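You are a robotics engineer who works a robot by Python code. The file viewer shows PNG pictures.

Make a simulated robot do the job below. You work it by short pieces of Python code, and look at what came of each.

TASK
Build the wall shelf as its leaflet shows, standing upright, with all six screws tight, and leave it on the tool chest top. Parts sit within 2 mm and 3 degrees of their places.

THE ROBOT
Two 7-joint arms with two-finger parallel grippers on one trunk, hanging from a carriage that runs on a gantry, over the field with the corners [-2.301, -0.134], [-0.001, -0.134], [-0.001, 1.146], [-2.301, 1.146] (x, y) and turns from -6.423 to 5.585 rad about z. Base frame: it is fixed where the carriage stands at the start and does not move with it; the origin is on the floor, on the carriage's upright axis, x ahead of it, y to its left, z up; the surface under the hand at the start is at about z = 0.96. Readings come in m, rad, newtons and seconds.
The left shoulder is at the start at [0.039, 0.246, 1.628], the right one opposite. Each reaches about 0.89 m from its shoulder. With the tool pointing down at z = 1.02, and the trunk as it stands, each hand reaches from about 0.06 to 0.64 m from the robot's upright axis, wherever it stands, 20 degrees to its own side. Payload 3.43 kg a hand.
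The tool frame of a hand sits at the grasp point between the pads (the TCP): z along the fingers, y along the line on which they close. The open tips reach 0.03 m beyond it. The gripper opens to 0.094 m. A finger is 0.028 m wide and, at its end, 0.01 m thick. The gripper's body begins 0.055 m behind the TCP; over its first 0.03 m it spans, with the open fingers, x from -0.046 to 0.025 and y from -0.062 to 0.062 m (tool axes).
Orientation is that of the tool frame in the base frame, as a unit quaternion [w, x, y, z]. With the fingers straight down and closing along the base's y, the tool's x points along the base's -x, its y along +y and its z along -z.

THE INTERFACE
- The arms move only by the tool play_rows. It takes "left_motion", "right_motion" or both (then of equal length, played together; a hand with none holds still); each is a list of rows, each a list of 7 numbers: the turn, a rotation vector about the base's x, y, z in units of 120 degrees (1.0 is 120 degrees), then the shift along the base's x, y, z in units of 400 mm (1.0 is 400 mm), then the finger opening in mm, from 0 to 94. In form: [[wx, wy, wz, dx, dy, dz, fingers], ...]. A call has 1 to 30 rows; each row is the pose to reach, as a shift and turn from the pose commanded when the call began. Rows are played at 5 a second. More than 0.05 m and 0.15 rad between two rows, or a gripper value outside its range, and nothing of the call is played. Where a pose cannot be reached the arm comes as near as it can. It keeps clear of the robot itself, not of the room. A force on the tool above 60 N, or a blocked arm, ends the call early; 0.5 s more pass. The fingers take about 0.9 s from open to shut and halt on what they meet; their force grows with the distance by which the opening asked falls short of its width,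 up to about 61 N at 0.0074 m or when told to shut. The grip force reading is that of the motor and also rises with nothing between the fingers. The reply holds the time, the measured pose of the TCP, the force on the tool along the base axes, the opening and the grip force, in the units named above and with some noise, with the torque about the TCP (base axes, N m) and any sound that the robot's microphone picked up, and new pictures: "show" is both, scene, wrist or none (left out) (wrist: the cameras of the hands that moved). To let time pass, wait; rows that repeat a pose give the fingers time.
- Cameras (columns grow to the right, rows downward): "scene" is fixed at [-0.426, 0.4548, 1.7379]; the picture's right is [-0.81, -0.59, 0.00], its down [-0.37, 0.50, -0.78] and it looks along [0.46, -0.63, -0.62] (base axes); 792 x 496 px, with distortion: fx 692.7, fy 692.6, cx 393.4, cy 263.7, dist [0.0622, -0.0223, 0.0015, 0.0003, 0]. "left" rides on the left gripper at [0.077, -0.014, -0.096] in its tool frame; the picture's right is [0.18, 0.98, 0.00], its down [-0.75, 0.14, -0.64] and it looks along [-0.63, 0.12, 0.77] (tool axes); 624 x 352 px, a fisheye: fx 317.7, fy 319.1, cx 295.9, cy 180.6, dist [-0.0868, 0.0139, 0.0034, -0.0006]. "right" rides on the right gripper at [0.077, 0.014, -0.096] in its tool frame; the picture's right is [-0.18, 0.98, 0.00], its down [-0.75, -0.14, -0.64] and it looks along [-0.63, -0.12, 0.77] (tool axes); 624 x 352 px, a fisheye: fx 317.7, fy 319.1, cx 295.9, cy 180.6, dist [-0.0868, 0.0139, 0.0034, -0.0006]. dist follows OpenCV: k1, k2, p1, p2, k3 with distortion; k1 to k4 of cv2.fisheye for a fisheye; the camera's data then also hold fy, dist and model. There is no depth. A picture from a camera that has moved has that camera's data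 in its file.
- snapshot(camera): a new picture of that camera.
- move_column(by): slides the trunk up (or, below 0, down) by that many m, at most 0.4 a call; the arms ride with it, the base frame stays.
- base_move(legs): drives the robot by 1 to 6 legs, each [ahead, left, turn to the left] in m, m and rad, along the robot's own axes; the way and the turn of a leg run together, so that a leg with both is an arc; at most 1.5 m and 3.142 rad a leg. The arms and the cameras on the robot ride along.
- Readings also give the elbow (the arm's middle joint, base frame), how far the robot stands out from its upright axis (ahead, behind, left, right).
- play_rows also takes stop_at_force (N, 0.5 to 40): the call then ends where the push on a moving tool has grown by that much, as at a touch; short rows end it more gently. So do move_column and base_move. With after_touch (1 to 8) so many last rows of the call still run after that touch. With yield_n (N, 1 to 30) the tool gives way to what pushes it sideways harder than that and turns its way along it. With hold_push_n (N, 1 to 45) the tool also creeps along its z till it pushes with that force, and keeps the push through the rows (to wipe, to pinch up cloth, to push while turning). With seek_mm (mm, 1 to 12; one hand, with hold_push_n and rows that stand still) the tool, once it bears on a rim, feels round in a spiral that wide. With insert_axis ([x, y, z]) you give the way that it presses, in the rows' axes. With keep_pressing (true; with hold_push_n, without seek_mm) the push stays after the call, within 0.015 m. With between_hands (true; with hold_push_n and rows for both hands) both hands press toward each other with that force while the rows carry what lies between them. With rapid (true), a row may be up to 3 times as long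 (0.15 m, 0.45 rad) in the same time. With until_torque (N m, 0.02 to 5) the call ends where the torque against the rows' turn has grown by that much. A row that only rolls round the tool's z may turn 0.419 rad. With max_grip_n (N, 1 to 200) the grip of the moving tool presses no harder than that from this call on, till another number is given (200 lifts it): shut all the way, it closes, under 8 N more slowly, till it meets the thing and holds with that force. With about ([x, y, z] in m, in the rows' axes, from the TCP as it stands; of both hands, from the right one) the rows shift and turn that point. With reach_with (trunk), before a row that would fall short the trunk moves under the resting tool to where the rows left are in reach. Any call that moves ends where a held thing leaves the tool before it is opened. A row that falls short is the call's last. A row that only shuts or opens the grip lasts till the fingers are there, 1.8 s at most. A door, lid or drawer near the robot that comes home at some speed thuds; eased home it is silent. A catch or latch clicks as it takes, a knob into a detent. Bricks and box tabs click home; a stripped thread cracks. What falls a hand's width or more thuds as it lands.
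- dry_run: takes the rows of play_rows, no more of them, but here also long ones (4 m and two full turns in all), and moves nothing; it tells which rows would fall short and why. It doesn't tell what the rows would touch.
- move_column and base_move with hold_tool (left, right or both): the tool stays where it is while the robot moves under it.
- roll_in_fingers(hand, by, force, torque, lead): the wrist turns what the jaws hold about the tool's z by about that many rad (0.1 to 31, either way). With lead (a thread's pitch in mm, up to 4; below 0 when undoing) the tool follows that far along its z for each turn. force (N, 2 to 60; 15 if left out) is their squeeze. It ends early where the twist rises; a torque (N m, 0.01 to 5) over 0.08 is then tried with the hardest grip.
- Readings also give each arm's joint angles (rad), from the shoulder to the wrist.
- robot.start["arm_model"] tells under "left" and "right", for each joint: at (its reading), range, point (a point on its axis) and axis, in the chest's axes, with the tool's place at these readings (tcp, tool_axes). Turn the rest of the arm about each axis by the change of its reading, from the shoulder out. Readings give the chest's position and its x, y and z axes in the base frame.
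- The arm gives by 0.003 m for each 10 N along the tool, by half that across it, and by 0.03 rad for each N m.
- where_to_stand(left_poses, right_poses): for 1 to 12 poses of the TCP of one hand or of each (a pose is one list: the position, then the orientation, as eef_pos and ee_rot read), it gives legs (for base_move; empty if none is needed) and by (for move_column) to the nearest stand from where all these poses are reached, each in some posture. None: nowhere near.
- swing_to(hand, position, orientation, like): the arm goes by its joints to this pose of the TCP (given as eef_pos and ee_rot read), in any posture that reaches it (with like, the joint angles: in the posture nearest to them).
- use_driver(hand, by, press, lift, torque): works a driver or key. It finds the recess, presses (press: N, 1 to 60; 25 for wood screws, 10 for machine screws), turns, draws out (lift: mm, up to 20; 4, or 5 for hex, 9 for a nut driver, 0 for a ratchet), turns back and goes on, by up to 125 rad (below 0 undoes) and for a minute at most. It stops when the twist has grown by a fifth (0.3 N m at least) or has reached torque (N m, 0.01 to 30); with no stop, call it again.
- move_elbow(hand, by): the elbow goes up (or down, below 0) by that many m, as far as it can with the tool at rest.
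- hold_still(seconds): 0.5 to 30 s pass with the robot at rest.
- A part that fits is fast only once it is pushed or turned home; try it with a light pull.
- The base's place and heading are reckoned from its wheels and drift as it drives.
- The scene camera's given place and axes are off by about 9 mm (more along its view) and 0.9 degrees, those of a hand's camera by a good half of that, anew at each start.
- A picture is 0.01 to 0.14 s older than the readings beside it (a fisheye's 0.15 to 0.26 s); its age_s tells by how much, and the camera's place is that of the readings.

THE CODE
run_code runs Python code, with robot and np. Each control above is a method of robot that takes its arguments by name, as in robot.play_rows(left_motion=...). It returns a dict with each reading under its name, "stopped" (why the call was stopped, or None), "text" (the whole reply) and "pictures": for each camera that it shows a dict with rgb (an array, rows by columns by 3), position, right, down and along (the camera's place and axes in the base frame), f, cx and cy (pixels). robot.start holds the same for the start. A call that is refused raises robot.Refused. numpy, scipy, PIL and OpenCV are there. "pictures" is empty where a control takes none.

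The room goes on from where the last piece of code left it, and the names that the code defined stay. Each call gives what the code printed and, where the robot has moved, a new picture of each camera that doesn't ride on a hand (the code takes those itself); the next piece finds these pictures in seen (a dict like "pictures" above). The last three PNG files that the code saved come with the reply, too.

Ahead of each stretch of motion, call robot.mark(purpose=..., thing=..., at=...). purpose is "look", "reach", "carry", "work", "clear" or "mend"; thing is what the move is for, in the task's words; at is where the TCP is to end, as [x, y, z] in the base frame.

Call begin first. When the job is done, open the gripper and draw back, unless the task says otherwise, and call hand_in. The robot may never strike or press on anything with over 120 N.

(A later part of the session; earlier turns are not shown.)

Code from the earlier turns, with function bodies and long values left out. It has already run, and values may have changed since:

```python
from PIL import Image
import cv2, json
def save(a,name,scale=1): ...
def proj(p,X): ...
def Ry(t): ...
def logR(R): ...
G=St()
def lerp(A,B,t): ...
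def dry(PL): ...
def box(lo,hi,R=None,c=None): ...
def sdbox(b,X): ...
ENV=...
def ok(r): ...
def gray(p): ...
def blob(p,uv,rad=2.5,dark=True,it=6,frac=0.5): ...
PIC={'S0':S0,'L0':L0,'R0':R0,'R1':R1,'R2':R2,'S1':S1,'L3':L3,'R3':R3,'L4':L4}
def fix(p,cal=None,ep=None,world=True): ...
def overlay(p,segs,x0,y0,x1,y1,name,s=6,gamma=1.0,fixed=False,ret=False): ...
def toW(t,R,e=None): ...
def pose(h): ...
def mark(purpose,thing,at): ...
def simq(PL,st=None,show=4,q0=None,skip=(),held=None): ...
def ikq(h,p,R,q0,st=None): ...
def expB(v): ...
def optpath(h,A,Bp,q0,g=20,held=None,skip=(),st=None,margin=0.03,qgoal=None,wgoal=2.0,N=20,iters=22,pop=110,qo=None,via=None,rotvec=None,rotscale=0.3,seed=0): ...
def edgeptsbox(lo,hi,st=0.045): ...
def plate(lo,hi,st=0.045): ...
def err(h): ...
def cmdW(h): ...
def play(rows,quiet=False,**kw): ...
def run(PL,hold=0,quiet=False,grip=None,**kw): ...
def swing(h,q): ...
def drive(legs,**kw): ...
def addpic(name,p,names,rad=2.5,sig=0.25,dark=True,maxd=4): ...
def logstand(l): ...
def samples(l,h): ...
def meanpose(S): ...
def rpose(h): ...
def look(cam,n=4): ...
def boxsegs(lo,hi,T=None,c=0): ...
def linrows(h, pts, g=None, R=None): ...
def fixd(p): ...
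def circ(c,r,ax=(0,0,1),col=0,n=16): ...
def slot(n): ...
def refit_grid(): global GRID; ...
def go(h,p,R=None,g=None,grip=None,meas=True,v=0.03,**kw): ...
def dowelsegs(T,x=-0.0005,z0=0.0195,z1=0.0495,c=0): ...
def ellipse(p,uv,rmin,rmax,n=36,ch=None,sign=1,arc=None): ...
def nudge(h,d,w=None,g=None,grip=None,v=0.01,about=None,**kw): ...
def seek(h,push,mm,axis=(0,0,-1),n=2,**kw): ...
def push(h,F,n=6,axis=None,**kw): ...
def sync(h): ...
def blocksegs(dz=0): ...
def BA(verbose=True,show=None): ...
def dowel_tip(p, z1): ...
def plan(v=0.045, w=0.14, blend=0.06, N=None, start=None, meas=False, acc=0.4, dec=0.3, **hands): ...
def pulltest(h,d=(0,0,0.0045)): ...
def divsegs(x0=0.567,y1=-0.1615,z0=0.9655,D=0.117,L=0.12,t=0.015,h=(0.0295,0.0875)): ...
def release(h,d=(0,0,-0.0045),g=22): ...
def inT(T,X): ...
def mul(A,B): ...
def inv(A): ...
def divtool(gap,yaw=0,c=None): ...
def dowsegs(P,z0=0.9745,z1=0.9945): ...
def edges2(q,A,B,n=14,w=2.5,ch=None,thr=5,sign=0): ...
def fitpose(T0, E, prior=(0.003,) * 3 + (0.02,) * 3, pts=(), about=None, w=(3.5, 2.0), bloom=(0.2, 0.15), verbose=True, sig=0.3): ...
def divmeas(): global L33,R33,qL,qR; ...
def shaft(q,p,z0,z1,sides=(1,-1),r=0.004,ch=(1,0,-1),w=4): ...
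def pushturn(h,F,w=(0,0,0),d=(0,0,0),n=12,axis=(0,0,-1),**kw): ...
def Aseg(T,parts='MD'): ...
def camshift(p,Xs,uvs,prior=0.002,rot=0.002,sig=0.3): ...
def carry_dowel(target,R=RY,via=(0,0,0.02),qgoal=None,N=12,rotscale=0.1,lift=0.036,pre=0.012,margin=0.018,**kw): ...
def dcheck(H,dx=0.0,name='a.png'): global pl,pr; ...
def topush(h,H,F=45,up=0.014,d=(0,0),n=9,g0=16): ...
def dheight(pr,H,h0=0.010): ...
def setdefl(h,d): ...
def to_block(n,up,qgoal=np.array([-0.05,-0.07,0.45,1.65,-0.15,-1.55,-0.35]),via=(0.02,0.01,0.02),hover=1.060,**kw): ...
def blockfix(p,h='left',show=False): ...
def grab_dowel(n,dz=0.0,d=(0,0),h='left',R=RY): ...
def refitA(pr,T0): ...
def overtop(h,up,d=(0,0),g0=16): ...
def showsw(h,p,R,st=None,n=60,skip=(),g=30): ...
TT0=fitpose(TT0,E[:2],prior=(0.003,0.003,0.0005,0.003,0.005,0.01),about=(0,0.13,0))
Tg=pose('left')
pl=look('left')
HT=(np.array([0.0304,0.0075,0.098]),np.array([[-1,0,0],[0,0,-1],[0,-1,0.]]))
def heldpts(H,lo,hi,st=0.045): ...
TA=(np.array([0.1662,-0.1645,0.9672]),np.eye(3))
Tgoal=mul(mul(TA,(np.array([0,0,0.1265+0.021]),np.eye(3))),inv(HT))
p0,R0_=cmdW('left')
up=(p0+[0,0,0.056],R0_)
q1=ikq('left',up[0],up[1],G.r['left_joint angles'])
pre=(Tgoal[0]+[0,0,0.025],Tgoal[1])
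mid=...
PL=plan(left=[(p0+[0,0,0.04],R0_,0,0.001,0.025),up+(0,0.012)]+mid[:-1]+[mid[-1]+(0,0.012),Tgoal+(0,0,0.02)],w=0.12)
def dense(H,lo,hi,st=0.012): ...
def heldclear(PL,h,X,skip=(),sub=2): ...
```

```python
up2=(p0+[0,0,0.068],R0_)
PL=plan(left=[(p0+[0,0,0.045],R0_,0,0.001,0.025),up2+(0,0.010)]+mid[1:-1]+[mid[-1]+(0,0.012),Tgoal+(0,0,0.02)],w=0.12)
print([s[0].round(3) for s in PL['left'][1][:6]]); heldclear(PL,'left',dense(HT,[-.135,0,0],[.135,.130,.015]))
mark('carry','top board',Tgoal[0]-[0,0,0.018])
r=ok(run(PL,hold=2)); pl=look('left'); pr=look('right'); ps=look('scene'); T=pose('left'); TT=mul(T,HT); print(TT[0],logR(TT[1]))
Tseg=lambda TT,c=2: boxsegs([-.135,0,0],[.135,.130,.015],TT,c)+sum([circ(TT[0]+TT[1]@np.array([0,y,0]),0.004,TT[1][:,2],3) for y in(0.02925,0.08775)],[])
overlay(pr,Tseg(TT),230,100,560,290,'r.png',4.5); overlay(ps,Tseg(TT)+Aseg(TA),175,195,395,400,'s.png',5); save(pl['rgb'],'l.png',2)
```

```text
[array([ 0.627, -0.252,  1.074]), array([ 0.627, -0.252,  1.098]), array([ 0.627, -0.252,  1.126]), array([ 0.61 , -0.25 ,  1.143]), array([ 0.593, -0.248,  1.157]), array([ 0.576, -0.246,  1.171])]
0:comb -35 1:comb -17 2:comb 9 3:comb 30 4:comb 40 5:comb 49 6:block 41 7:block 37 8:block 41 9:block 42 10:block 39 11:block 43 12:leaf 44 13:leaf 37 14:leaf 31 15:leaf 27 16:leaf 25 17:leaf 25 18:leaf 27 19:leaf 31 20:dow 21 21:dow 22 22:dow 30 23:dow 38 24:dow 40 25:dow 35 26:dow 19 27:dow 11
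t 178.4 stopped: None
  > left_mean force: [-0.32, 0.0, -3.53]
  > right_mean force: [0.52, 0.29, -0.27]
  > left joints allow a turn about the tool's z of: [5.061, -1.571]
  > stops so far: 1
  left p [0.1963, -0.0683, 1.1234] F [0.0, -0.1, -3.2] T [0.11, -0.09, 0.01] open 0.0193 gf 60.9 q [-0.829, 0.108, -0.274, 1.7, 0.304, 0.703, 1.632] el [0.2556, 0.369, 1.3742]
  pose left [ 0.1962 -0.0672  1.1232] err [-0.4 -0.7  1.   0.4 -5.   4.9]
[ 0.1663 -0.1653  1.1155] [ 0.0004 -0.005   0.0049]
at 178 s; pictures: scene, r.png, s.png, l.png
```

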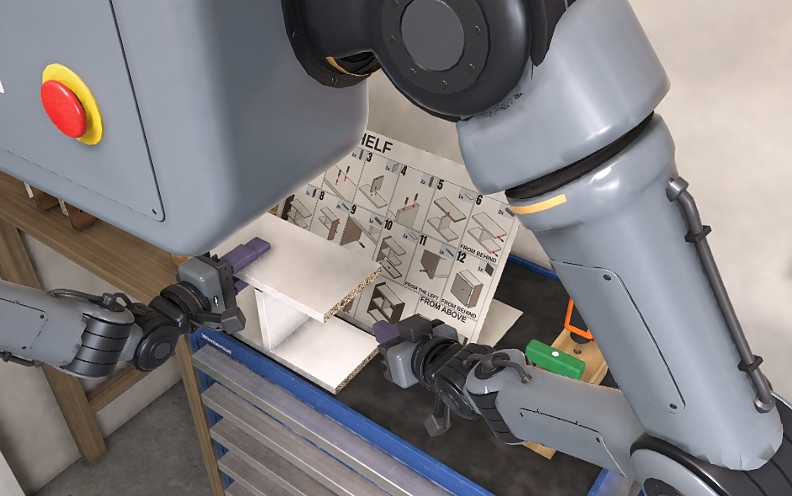

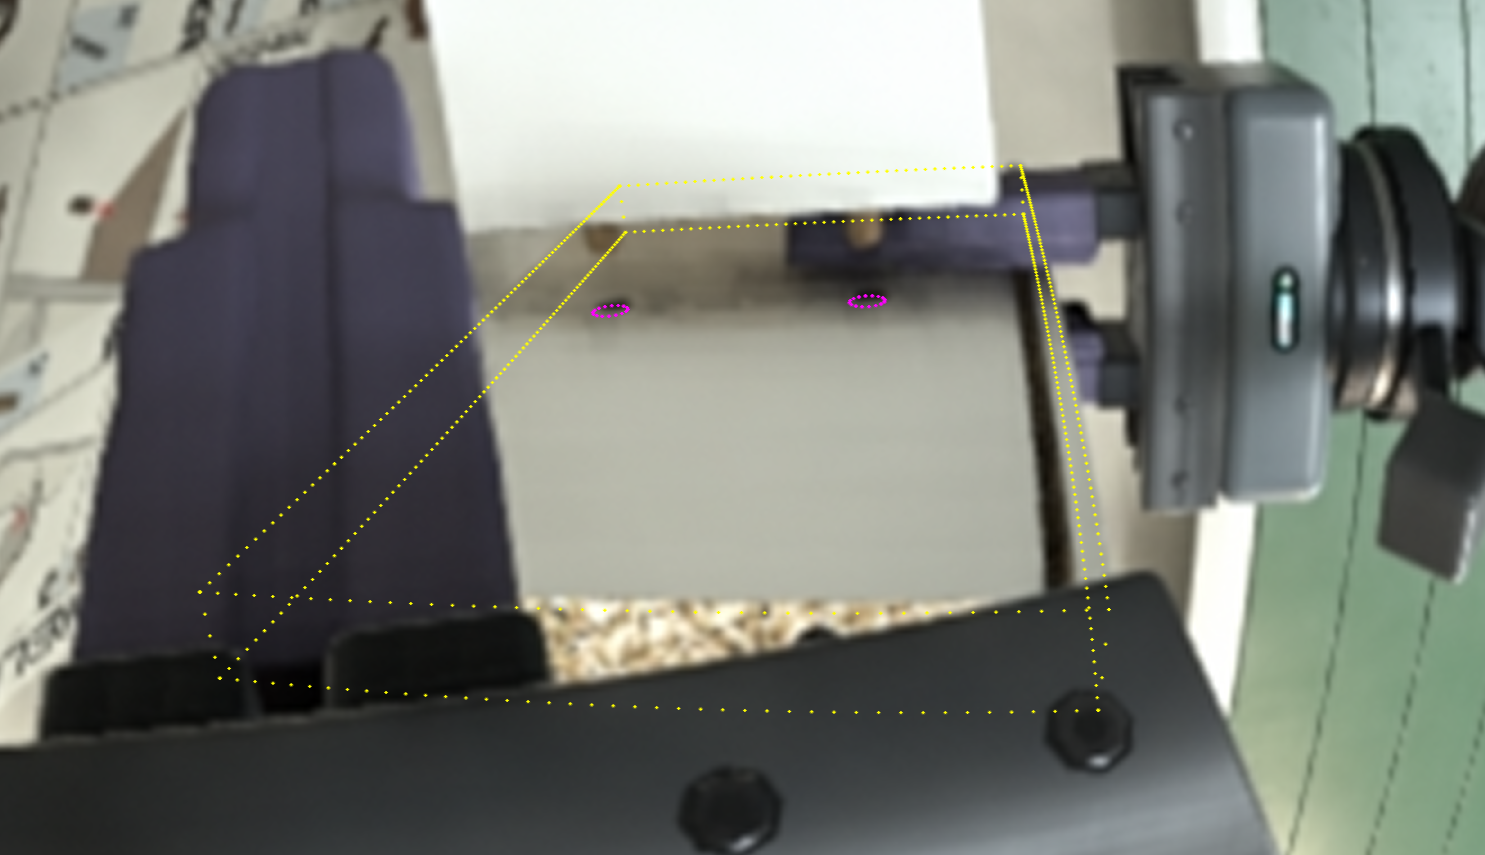

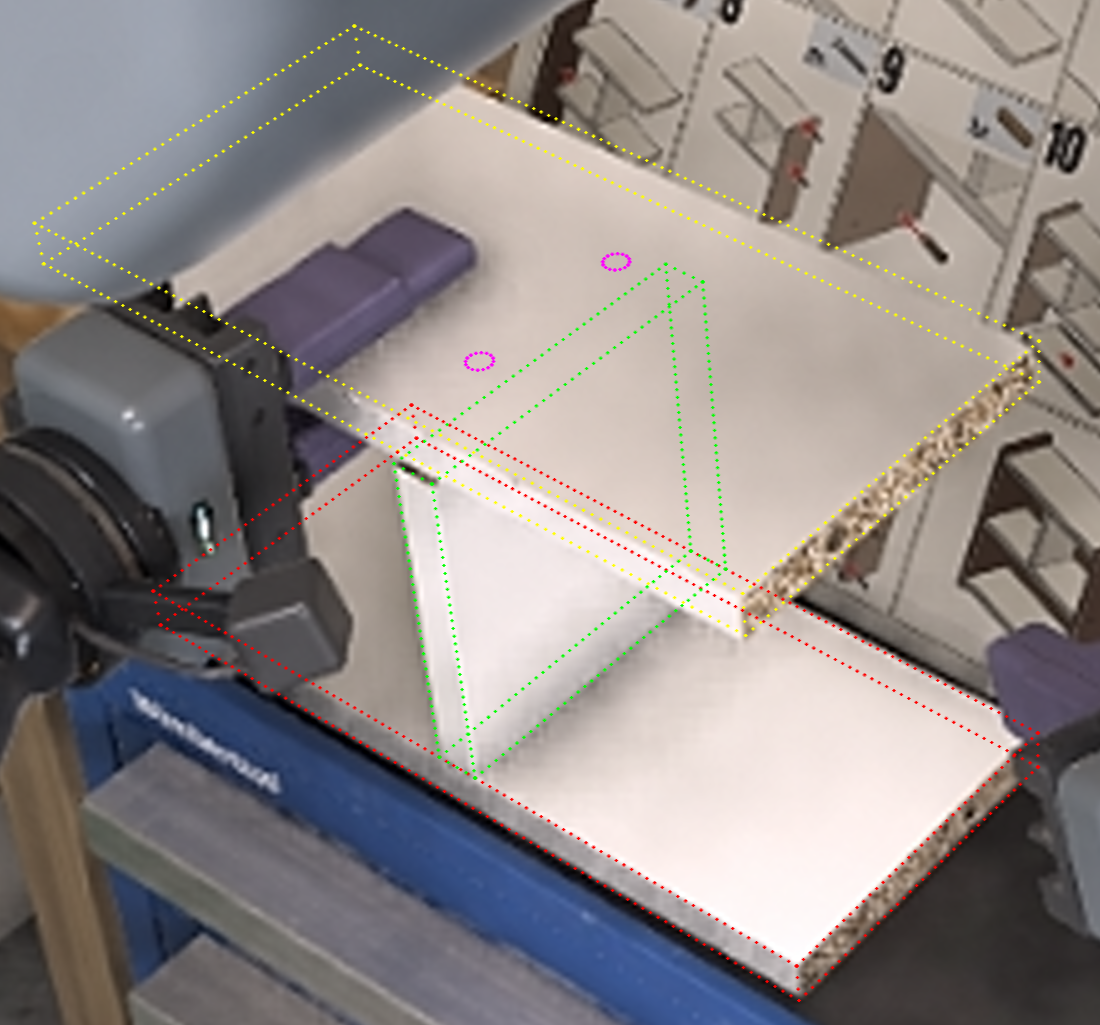

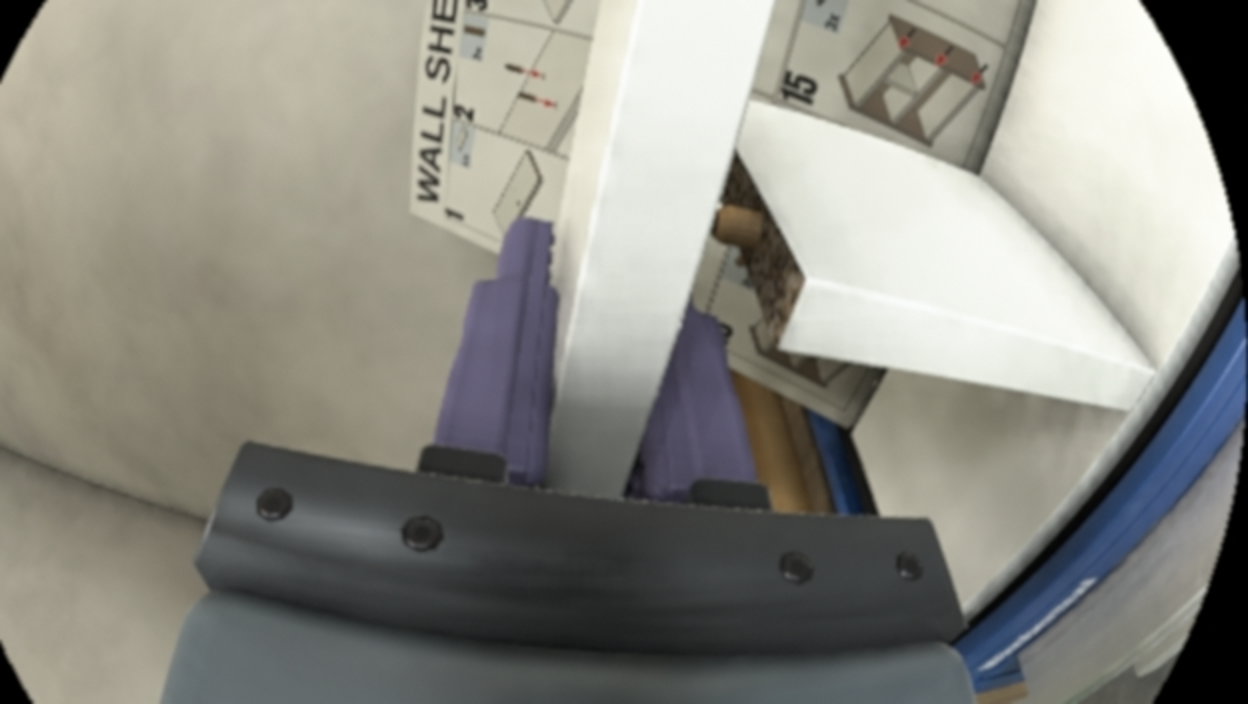

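```python
def fit5(TA0,TT0,verbose=True):
    qr=fix(pr); qs=fix(ps)
    E=[(qr,[-.0075,0,.03],[-.0075,0,.10]),(qr,[-.0075,.117,.03],[-.0075,.117,.118]),(qr,[-.0075,.038,.1265],[-.0075,.066,.1265]),(qr,[-.13,0,.0075],[-.02,0,.0075]),(qr,[-.135,.003,.0075],[-.135,.04,.0075]),
       (qs,[-.13,.117,-.0075],[.02,.117,-.0075]),(qs,[-.135,.02,.0075],[-.135,.11,.0075]),(qs,[-.135,.02,-.0075],[-.135,.11,-.0075]),(qs,[.0075,.117,.02],[.0075,.117,.11])]
    A=fitpose(TA0,E,prior=(0.003,0.003,0.002,0.003,0.003,0.02),about=(0,0.06,0.1),verbose=verbose)
    hs=[blob(pr,proj(qr,TT0[0]+TT0[1]@np.array([0,y,0]))[0],4.0) for y in(0.02925,0.08775)]
    E=[(qr,[-.135,.048,0],[-.135,.105,0]),(qr,[-.12,.13,0],[-.04,.13,0],{'w':2}),(qs,[-.135,.005,.015],[-.135,.125,.015],{'w':2}),(qs,[-.135,.005,0],[-.135,.125,0],{'w':2}),(qs,[-.12,0,.015],[.06,0,.015])]
    B=fitpose(TT0,E,prior=(0.003,0.003,0.003,0.01,0.015,0.01),about=(0,0.06,0),pts=[(qr,[0,y,0],h,0.3) for y,h in zip((0.02925,0.08775),hs)],verbose=verbose)
    for y in(0.02925,0.08775): print('hole-dowel',((B[0]+B[1]@np.array([0,y,0])-A[0]-A[1]@np.array([0,y,0.1265]))*1000).round(2))
    print('rel rot',(logR(B[1]@A[1].T)*1000).round(1),'A',A[0],logR(A[1])); return A,B
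TA,TT=fit5(TA,(TT[0]-[0,0,0.001],TT[1]))
overlay(pr,Tseg(TT)+Aseg(TA,'D'),320,130,490,250,'r.png',8); overlay(ps,Tseg(TT)+Aseg(TA),290,255,395,400,'s.png',8)
```

```text
fit d(mm,mrad) [ 0.21 -0.49 -0.05 -0.73 -3.23  8.13] sd [0.3  0.22 0.17 2.52 2.1  4.15] bloom 0.21 [(14, 0.37, 0.16), (14, -0.63, 0.21), (14, -0.05, 0.13), (14, -0.01, 0.06), (12, -0.1, 0.11), (14, 0.04, 0.05), (14, 0.18, 0.12), (14, 0.37, 0.18), (14, 0.27, 0.1)]
fit d(mm,mrad) [-0.91  0.88 -1.38  4.19 16.82 -0.43] sd [0.27 0.46 0.79 6.22 6.4  4.4 ] bloom 0.16 [(10, 0.17, 0.89), (13, -0.05, 0.15), (11, -0.09, 0.28), (12, 0.16, 0.63), (11, -0.23, 0.42), [0.81, 0.98], [-0.61, -0.89]]
hole-dowel [-1.31  0.54 19.32]
hole-dowel [-1.09  0.54 19.63]
rel rot [ 5.3 15.1 -3.7] A [ 0.1672 -0.1651  0.9672] [-0.0007 -0.0032  0.0081]
at 178 s; pictures: r.png, s.png
```

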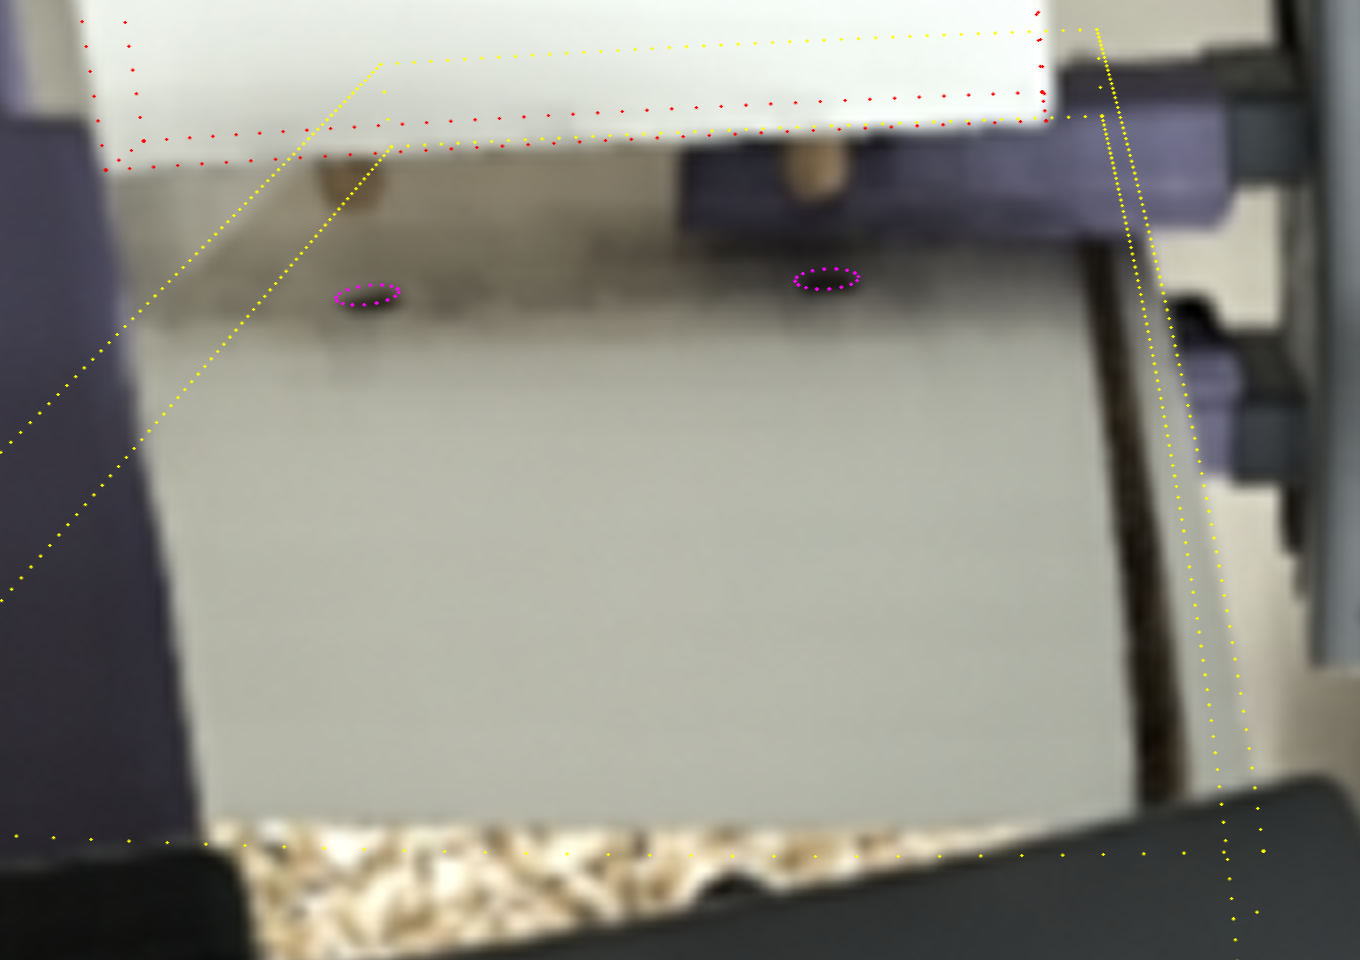

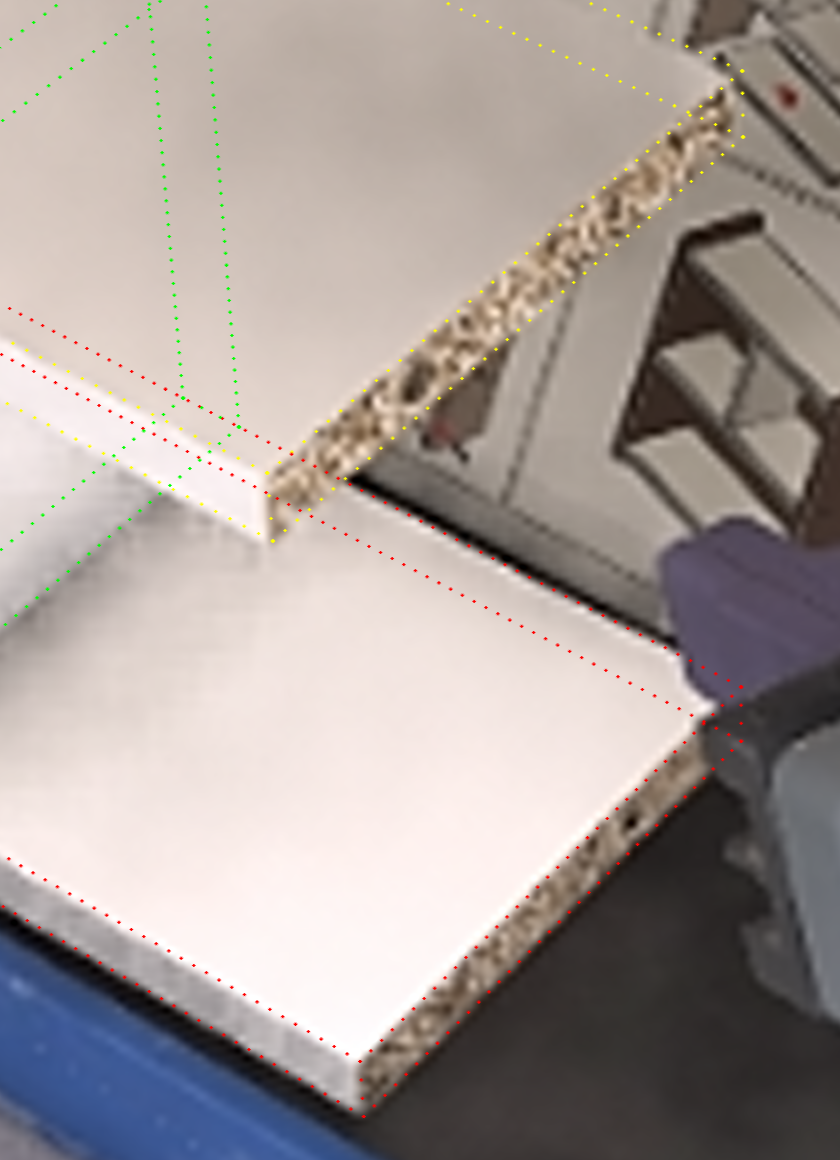

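```python
CH=(1,0,-1)
def darkspot(p,uv,ax=(3.5,1.3),ang=0.0):
    # local dark ellipse by template on a high-passed picture
    g=gray(p); g=g-cv2.GaussianBlur(g,(0,0),2.5); best=[]
    yy,xx=np.mgrid[-4:4.01:0.5,-7:7.01:0.5]; c,s_=np.cos(ang),np.sin(ang); K=np.exp(-0.5*(((c*xx+s_*yy)/(ax[0]*0.7))**2+((-s_*xx+c*yy)/(ax[1]*0.8))**2)); K-=K.mean()
    f=lambda d:(cv2.remap(g,(xx+uv[0]+d[0]).astype(np.float32),(yy+uv[1]+d[1]).astype(np.float32),cv2.INTER_CUBIC)*K).sum()
    D=[(f((a,b)),a,b) for a in np.arange(-3,3.01,0.1) for b in np.arange(-2.5,2.51,0.1)]; _,a,b=min(D); return np.array(uv)+[a,b]
def fit5(TA0,TT0,verbose=True,holes=True):
    qr=fix(pr); qs=fix(ps)
    E=[(qr,[-.0075,0,.03],[-.0075,0,.10]),(qr,[-.0075,.117,.03],[-.0075,.117,.118]),(qr,[-.0075,.038,.1265],[-.0075,.066,.1265]),(qr,[-.13,0,.0075],[-.02,0,.0075]),(qr,[-.135,.003,.0075],[-.135,.04,.0075]),
       (qs,[-.13,.117,-.0075],[.02,.117,-.0075]),(qs,[-.135,.02,.0075],[-.135,.11,.0075]),(qs,[-.135,.02,-.0075],[-.135,.11,-.0075]),(qs,[.0075,.117,.02],[.0075,.117,.11])]
    A=fitpose(TA0,E,prior=(0.003,0.003,0.002,0.003,0.003,0.02),about=(0,0.06,0.1),verbose=verbose)
    hs=[darkspot(pr,proj(qr,TT0[0]+TT0[1]@np.array([0,y,0]))[0],ang=-0.05) for y in(0.02925,0.08775)]
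    E=[(qr,[-.135,.048,0],[-.135,.105,0],{'ch':CH,'sign':1,'n':20}),(qr,[-.12,.13,0],[-.04,.13,0],{'w':2}),(qs,[-.135,.005,.015],[-.135,.125,.015],{'w':2,'ch':(0,0,1),'sign':-1,'n':24}),(qs,[-.135,.005,0],[-.135,.125,0],{'w':2,'ch':CH,'sign':1,'n':24}),(qs,[-.12,0,.015],[.06,0,.015],{'n':24})]
    B=fitpose(TT0,E,prior=(0.003,0.003,0.003,0.01,0.015,0.01),about=(0,0.06,0),pts=[(qr,[0,y,0],h,0.3) for y,h in zip((0.02925,0.08775),hs)] if holes else [],verbose=verbose)
    for y in(0.02925,0.08775): print('hole-dowel',((B[0]+B[1]@np.array([0,y,0])-A[0]-A[1]@np.array([0,y,0.1265]))*1000).round(2))
    print('rel rot',(logR(B[1]@A[1].T)*1000).round(1),'A',A[0],logR(A[1])); return A,B
TT=mul(T,HT); TT=(TT[0]+[0,0.0005,-0.0005],Ry(-0.012)@TT[1])
TA,TT=fit5(TA,TT)
overlay(pr,Tseg(TT)+Aseg(TA,'D'),320,130,490,250,'r.png',8); overlay(ps,Tseg(TT)+Aseg(TA),290,255,395,400,'s.png',8)
```

```text
fit d(mm,mrad) [ 0.    0.03  0.02 -0.55 -0.74  0.4 ] sd [0.29 0.22 0.16 2.45 1.81 4.06] bloom 0.20 [(14, 0.4, 0.16), (14, -0.61, 0.2), (14, -0.07, 0.13), (14, -0.03, 0.08), (12, -0.07, 0.11), (14, 0.02, 0.06), (14, 0.19, 0.11), (14, 0.34, 0.17), (14, 0.27, 0.1)]
fit d(mm,mrad) [-0.42  0.47 -0.76 -1.93  4.16  9.46] sd [0.22 0.22 0.22 4.18 2.13 2.62] bloom -0.64 [(19, -0.03, 0.26), (14, -0.11, 0.6), (12, -0.38, 0.45), (24, 0.22, 0.21), (21, 0.0, 0.28), [0.05, 0.06], [-0.18, -0.07]]
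hole-dowel [-0.51  0.59 20.59]
hole-dowel [-0.84  0.59 20.57]
rel rot [-0.2 -8.9  5.8] A [ 0.1673 -0.1651  0.9672] [-0.0013 -0.004   0.0085]
at 178 s; pictures: r.png, s.png
```

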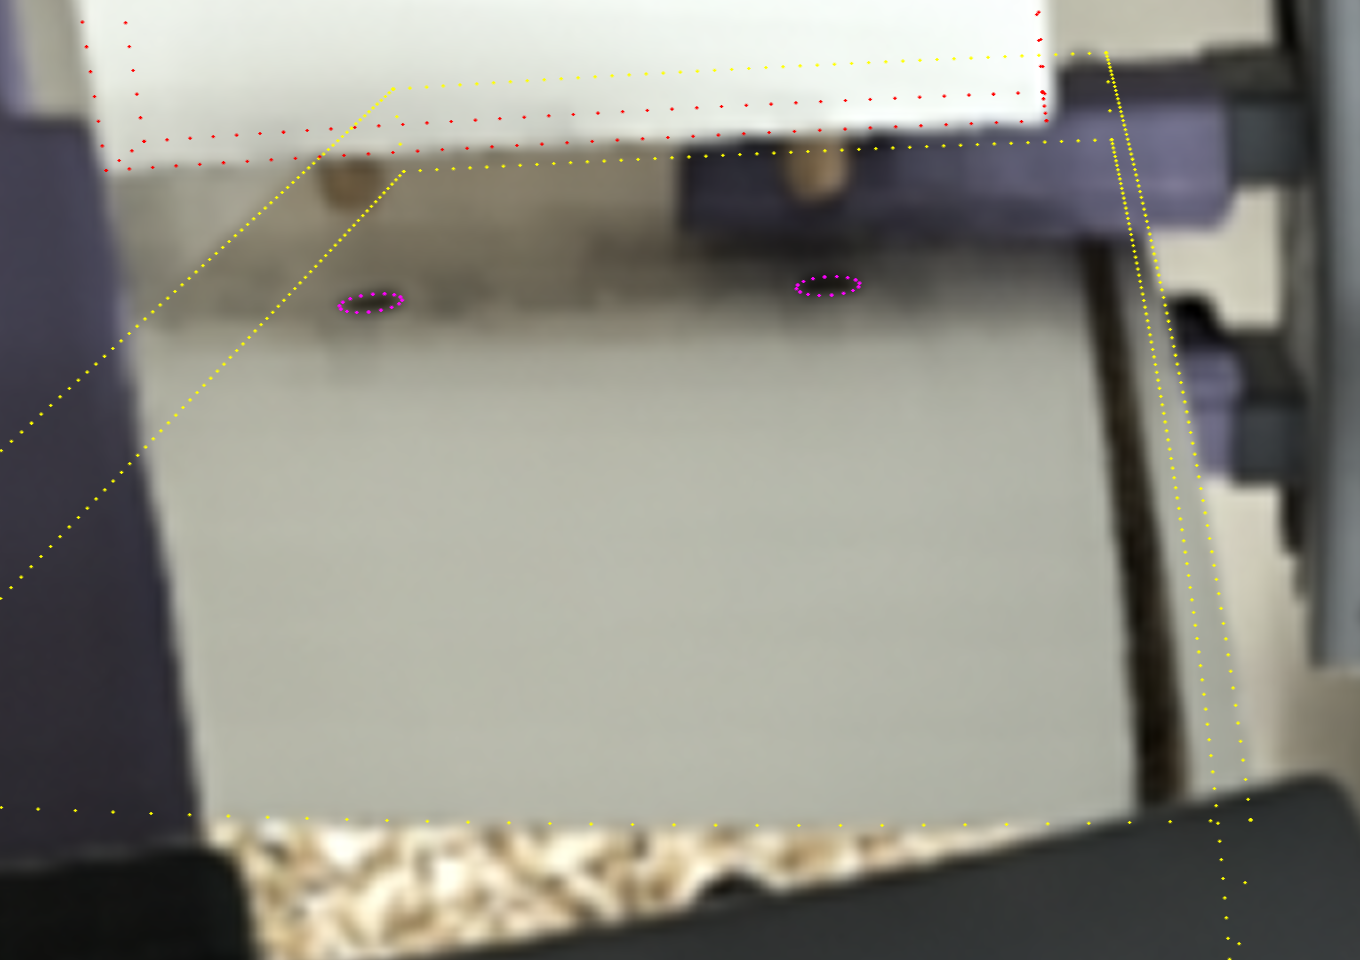

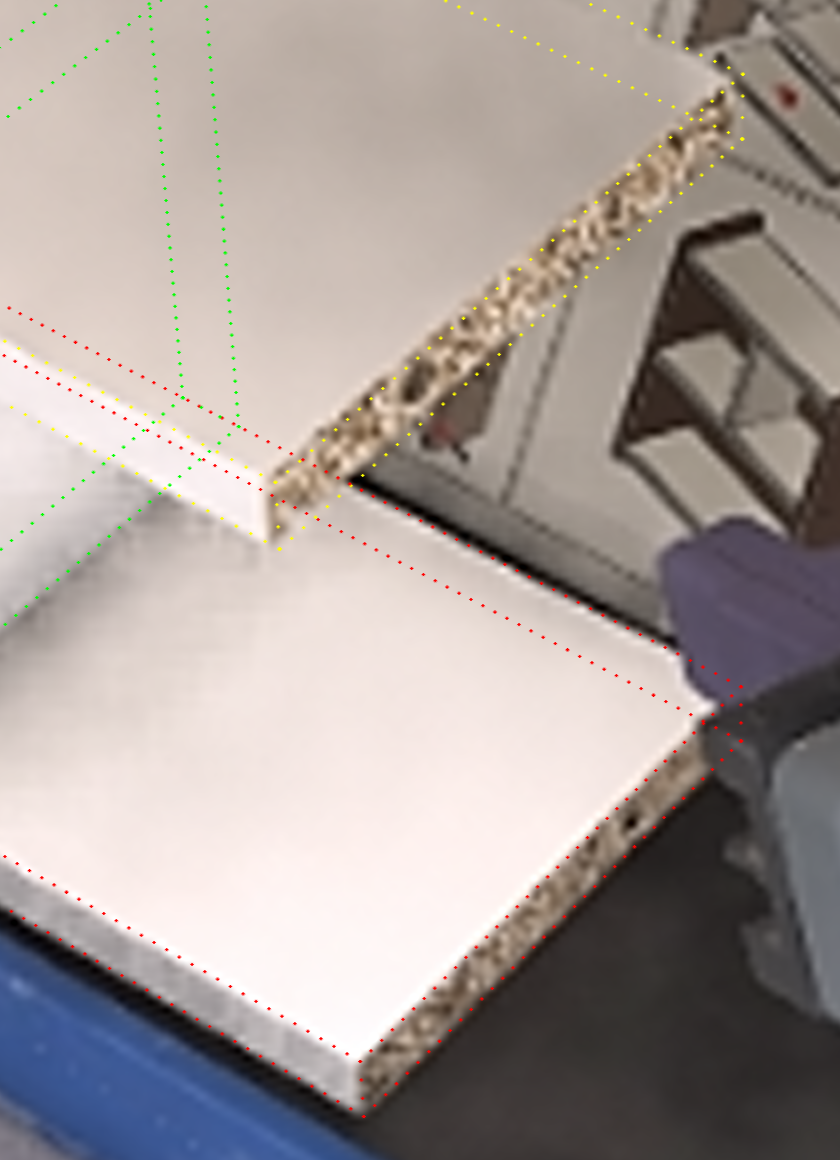

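```python
ps=look('scene',8); qs=fix(ps)
def multi(items,name,s=20,r=9,gamma=1.0):
    ims=[]
    for p,uv,segs in items:
        x0,y0=int(round(uv[0]))-r,int(round(uv[1]))-r
        im=overlay(p,segs,x0,y0,x0+2*r,y0+2*r,'',s,gamma,ret=True)
        for k in range(0,2*r,3):
            cv2.putText(im,str(x0+k),(k*s-10,12),0,0.35,(255,0,0),1,cv2.LINE_AA); cv2.line(im,(k*s,14),(k*s,22),(255,0,0),1); cv2.putText(im,str(y0+k),(0,k*s+4),0,0.35,(255,0,0),1,cv2.LINE_AA); cv2.line(im,(24,k*s),(32,k*s),(255,0,0),1)
        ims.append(im)
    while len(ims)%3: ims.append(np.zeros_like(ims[0]))
    Image.fromarray(np.vstack([np.hstack(ims[i:i+3]) for i in range(0,len(ims),3)])).save(name)
W=lambda T,v:T[0]+T[1]@np.array(v,float)
sg=Tseg(TT)+Aseg(TA)
multi([(ps,proj(qs,X)[0],sg) for X in [W(TT,[-.135,.13,.0075]),W(TT,[-.135,0,.0075]),W(TA,[-.135,.117,0]),W(TA,[.135,.117,0]),W(TA,[0,.117,.1265]),W(TA,[0,.117,.0075])]],'s.png',s=24)
overlay(pl,Tseg(TT)+Aseg(TA)+dowsegs([W(TA,[0,.08775,0])],1.0937,1.1027),320,20,600,240,'l.png',5)
```

```text
at 178 s; pictures: s.png, l.png
```

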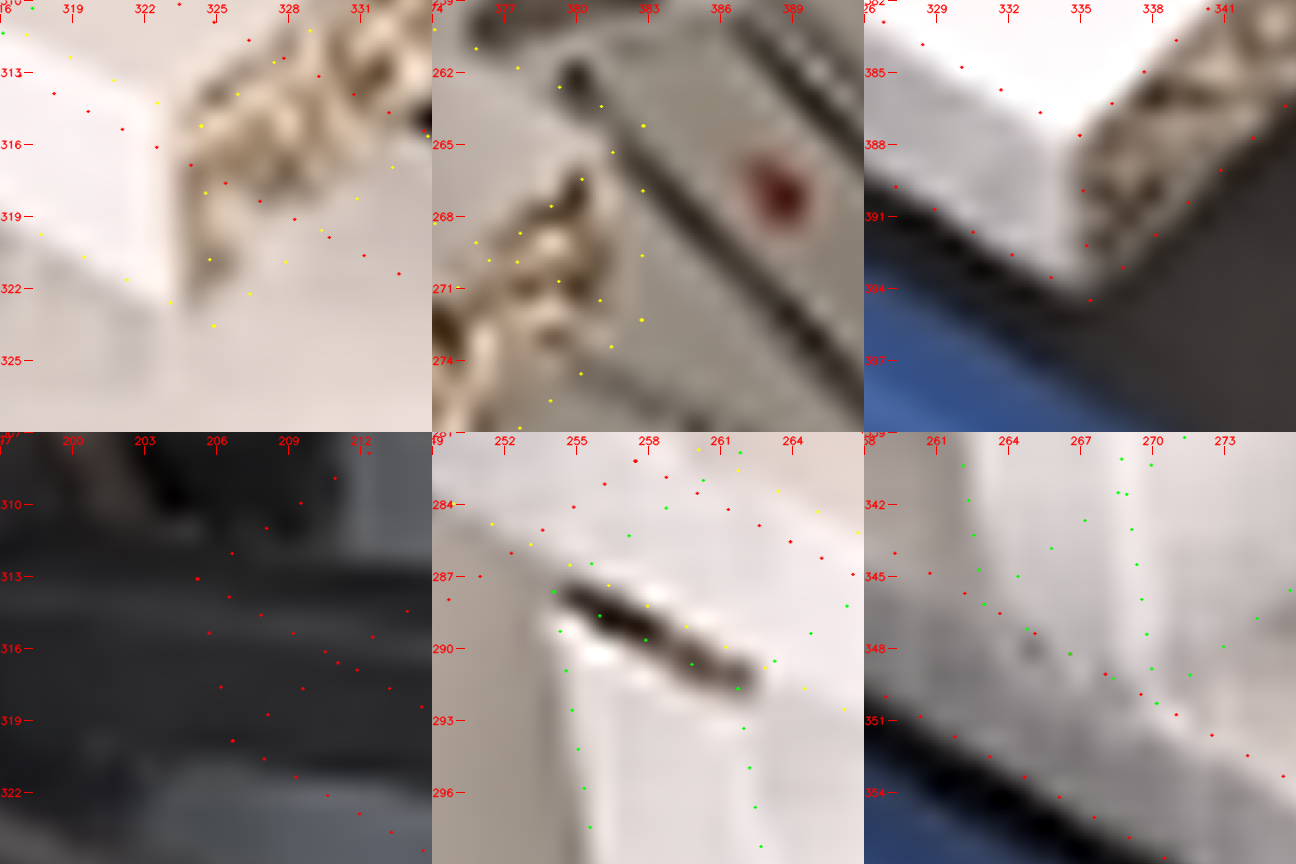

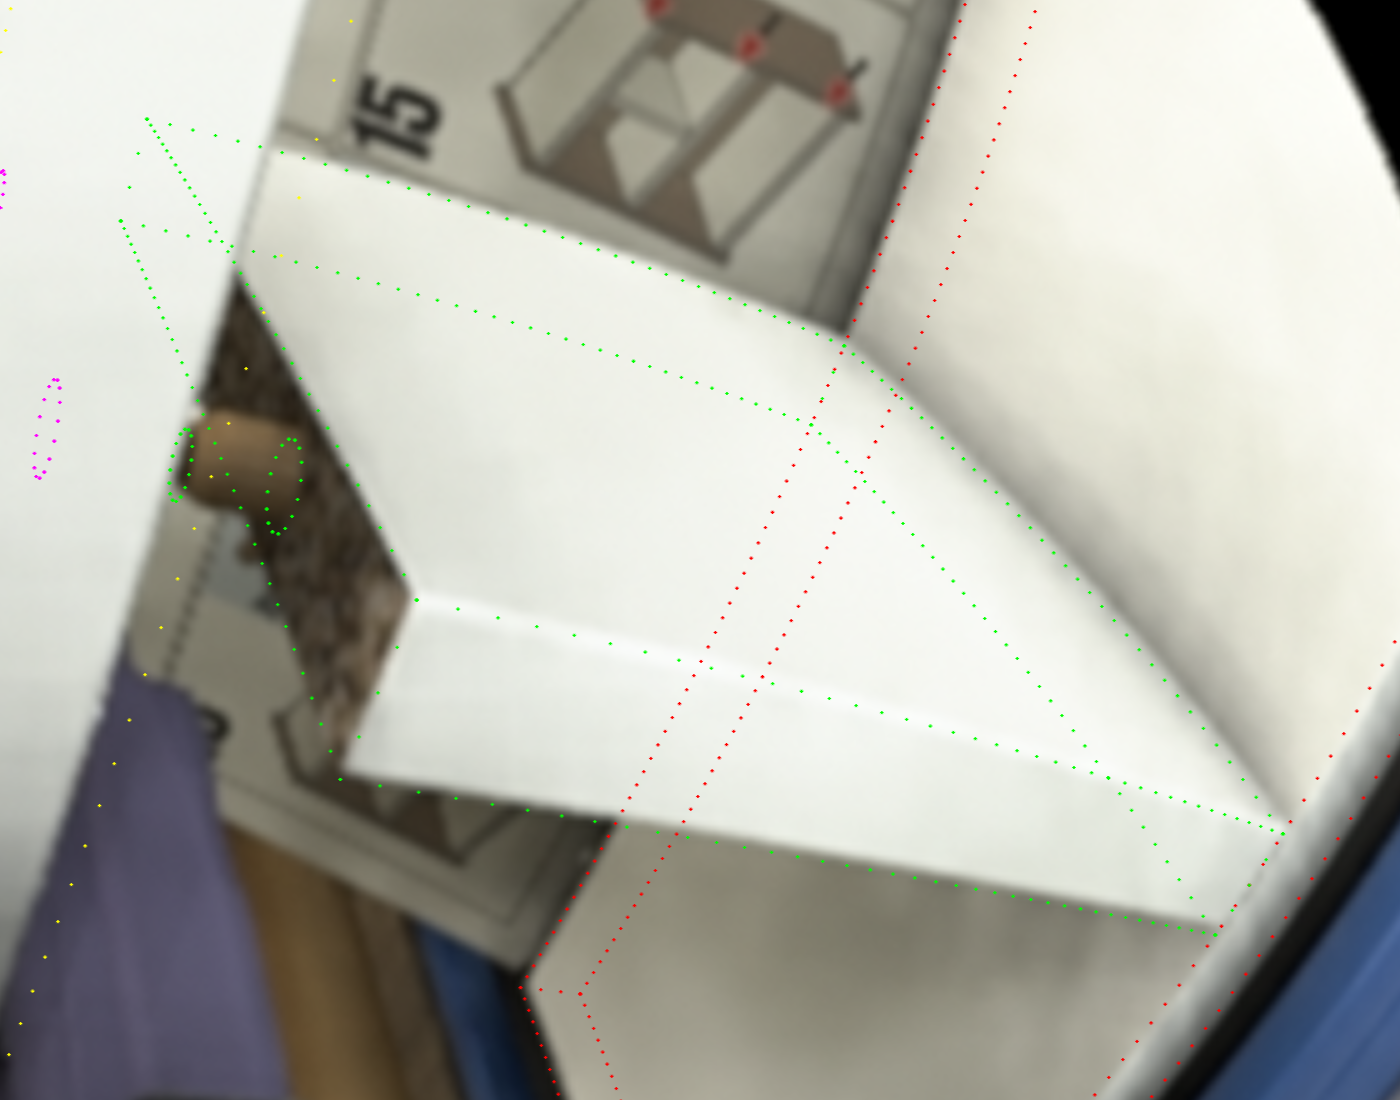

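```python
def fitAleft(TA0,verbose=True):
    ql=fix(pl)
    E=[(ql,[-.0075,0,.012],[-.0075,0,.09]),(ql,[.0075,.117,.012],[.0075,.117,.12]),(ql,[-.0075,.06,.1265],[-.0075,.113,.1265]),(ql,[-.006,.117,.1265],[.006,.117,.1265],{'n':6}),(ql,[-.06,0,.0075],[-.012,0,.0075]),(ql,[.135,.005,.0075],[.135,.04,.0075]),(ql,[.10,0,.0075],[.13,0,.0075]),(ql,[-.03,.117,-.0075],[.04,.117,-.0075])]
    return fitpose(TA0,E,prior=(0.003,0.003,0.003,0.003,0.003,0.02),about=(0,0.06,0.1),verbose=verbose)
Al=fitAleft(TA); Bl=mul(toW(*pl['tool']),HT); print(logR(Al[1]))
for y in(0.02925,0.08775): print('left-cam hole-dowel',((W(Bl,[0,y,0])-W(Al,[0,y,0.1265]))*1000).round(2))
print('rel',(logR(Bl[1]@Al[1].T)*1000).round(1))
ql=fix(pl); print('dowel',shaft(ql,W(Al,[0,.08775,0.1265]),W(Al,[0,.08775,0.1265])[2]+0.003,W(Al,[0,.08775,0.1265])[2]+0.007,w=7))
# scene: same-type vertical corner edges
for nm,T_,A_,B_ in[('T back',TT,[-.135,.13,.002],[-.135,.13,.013]),('M back',TA,[-.135,.117,-.0055],[-.135,.117,.0055])]:
    m=edges2(qs,W(T_,A_),W(T_,B_),n=4,w=2.5,ch=(0,0,1)); print(nm,[(k[1]-proj(qs,W(T_,np.array(A_)+k[0]*(np.array(B_)-A_)))[0]).round(2) for k in m])
print(proj(qs,W(TT,[-.134,.13,.0075]))-proj(qs,W(TT,[-.135,.13,.0075])),proj(qs,W(TT,[-.135,.131,.0075]))-proj(qs,W(TT,[-.135,.13,.0075])))
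```

```text
fit d(mm,mrad) [-0.89  0.74  0.73  0.11  8.07  3.59] sd [0.29 0.51 0.43 1.55 1.11 1.77] bloom 0.09 [(14, -0.22, 0.11), (14, 0.45, 0.16), (13, 0.35, 0.13), (6, -0.13, 0.09), (14, -0.16, 0.08), (14, -0.12, 0.06), (14, 0.38, 0.08), (14, -0.24, 0.08)]
[-0.0011  0.0041  0.0121]
left-cam hole-dowel [ 0.19 -1.13 21.07]
left-cam hole-dowel [ 0.61 -1.13 21.15]
rel [ 1.6 -9.1 -7.3]
dowel (array([-0.9 , -0.43,  0.  ]), array([0.2 , 0.69]))
T back [array([-1.26,  0.08]), array([-1.4 ,  0.09]), array([-1.45,  0.09]), array([-1.33,  0.08])]
M back [array([-0.06,  0.  ]), array([-0.14,  0.01]), array([-0.29,  0.02]), array([-0.02,  0.  ])]
[[-0.593  -0.3117]] [[-0.4895  0.4307]]
at 178 s; pictures: none, as the robot has not moved
```

```python
ab=HT[0]+HT[1]@np.array([0,0.0585,0])
r=ok(nudge('left',[-0.0006,-0.0003,-0.009],w=[0,0.009,0],about=ab,hold=2,quiet=True))
pl=look('left'); pr=look('right'); ps=look('scene',8); qs=fix(ps); T=pose('left')
def vedge(T_,A_,B_,q=None,ch=(0,0,1)):
    q=q or qs; m=edges2(q,W(T_,A_),W(T_,B_),n=5,w=2.5,ch=ch); return np.median([(k[1]-proj(q,W(T_,np.array(A_)+k[0]*(np.array(B_)-A_)))[0]) for k in m],0).round(2)
TT=(TT[0]+[0.0007,-0.0005,-0.009],Ry(0.009)@TT[1]); qr=fix(pr)
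print('T',vedge(TT,[-.135,.13,.002],[-.135,.13,.013]),'M',vedge(TA,[-.135,.117,-.0055],[-.135,.117,.0055]))
for y in(0.02925,0.08775): print('model hole-dowel',((W(TT,[0,y,0])-W(TA,[0,y,0.1265]))*1000).round(2))
Al=fitAleft(Al); Bl=mul(toW(*pl['tool']),HT)
for y in(0.02925,0.08775): print('left-cam hole-dowel',((W(Bl,[0,y,0])-W(Al,[0,y,0.1265]))*1000).round(2))
print('rel',(logR(Bl[1]@Al[1].T)*1000).round(1))
sg=Tseg(TT)+dowsegs([W(TA,[0,y,0]) for y in(0.02925,0.08775)],1.0937,1.1027)
multi([(pr,proj(qr,W(TA,[0,y,0.135]))[0],s_) for s_ in([],sg) for y in(0.02925,0.08775,0.117)],'r.png',s=20,r=11,gamma=0.7)
```

```text
T [-1.5   0.11] M [-0.06  0.  ]
model hole-dowel [ 0.19  0.09 11.59]
model hole-dowel [-0.15  0.09 11.58]
fit d(mm,mrad) [-0.54  0.12  0.27 -2.01 -0.89 -0.77] sd [0.39 0.72 0.56 2.42 1.15 1.82] bloom -0.12 [(14, -0.22, 0.09), (14, 0.39, 0.25), (7, 0.45, 0.27), (6, -0.24, 0.16), (14, -0.11, 0.05), (14, -0.11, 0.07), (14, 0.41, 0.05), (14, -0.26, 0.05)]
left-cam hole-dowel [ 0.64 -0.98 11.34]
left-cam hole-dowel [ 1.05 -0.98 11.77]
rel [ 7.3  5.7 -7.1]
at 179 s; pictures: scene, r.png
```

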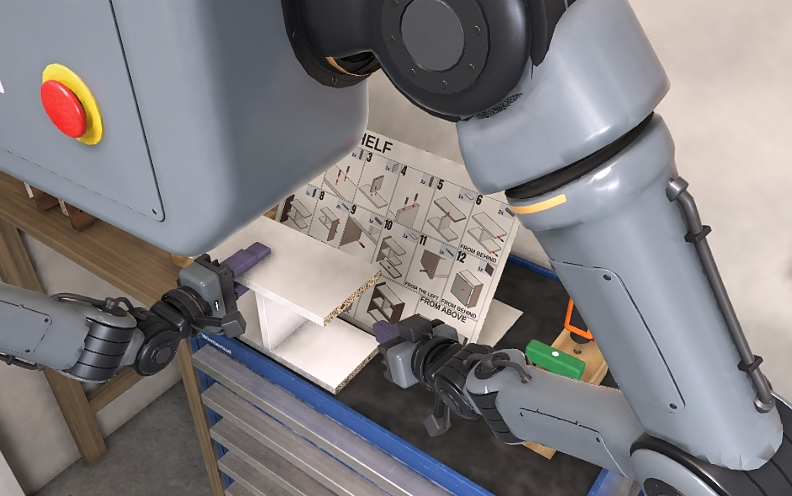

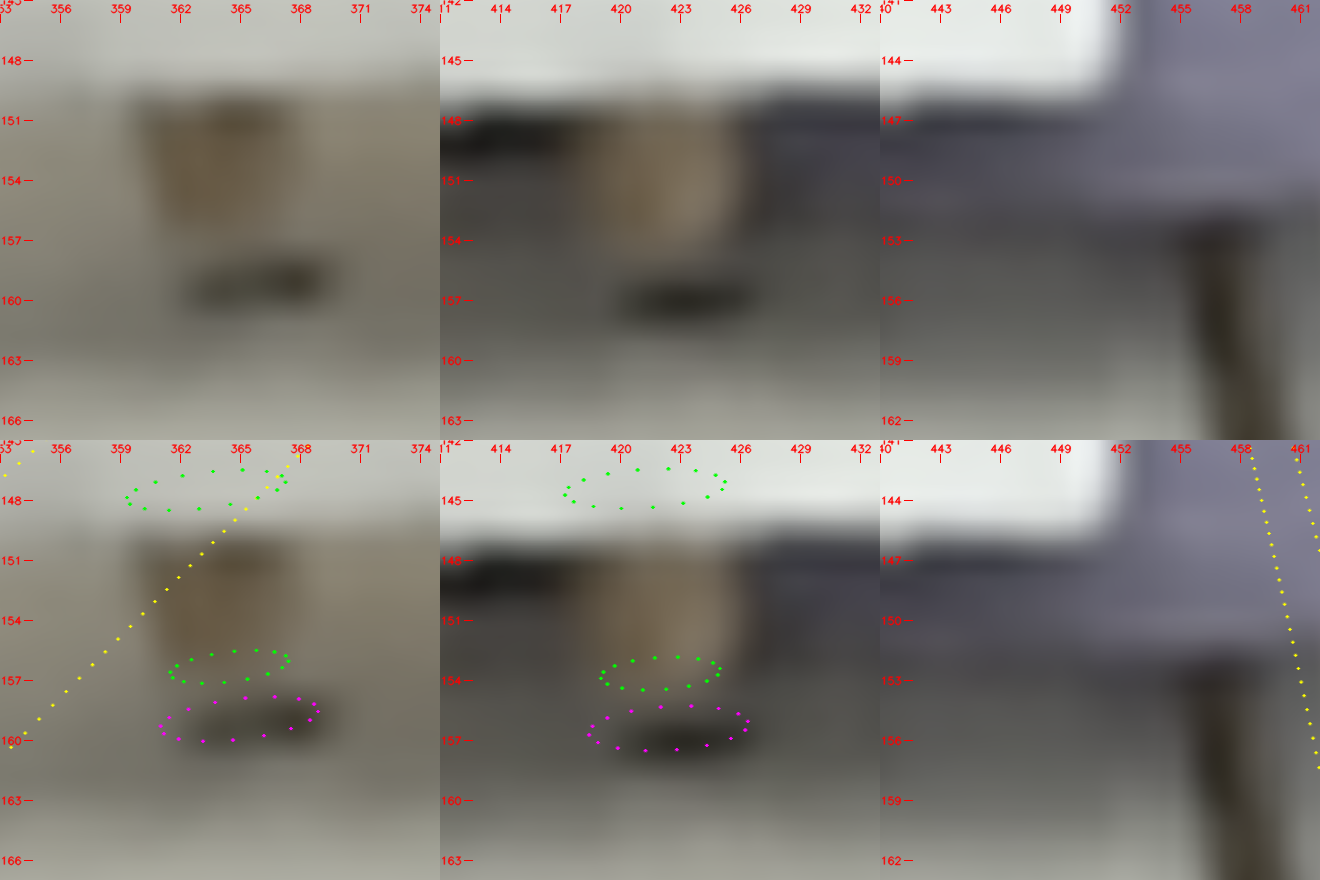

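```python
def chk5():
    global pl,pr,ps,qs,qr,Al
    pl=look('left'); pr=look('right'); ps=look('scene',8); qs=fix(ps); qr=fix(pr)
    print('T',vedge(TT,[-.135,.13,.002],[-.135,.13,.013]),'M',vedge(TA,[-.135,.117,-.0055],[-.135,.117,.0055]))
    Al=fitAleft(Al,False); Bl=mul(toW(*pl['tool']),HT)
    for y in(0.02925,0.08775): print('left-cam hole-dowel',((W(Bl,[0,y,0])-W(Al,[0,y,0.1265]))*1000).round(2))
    print('rel',(logR(Bl[1]@Al[1].T)*1000).round(1))
    sg=Tseg(TT)+dowsegs([W(TA,[0,y,0]) for y in(0.02925,0.08775)],1.0937,1.1027)
    multi([(pr,proj(qr,W(TA,[0,y,0.135]))[0],s_) for s_ in([],sg) for y in(0.02925,0.08775,0.117)],'r.png',s=20,r=11,gamma=0.7)
r=ok(nudge('left',[-0.0016,-0.0005,-0.0008],hold=2,quiet=True)); TT=(TT[0]+[0,0,-0.0008],TT[1]); chk5()
```

```text
T [-0.2   0.01] M [-0.05  0.  ]
left-cam hole-dowel [-1.33 -0.85  9.96]
left-cam hole-dowel [-0.91 -0.85 10.38]
rel [ 7.1  6.3 -7.3]
at 180 s; pictures: scene, r.png
```

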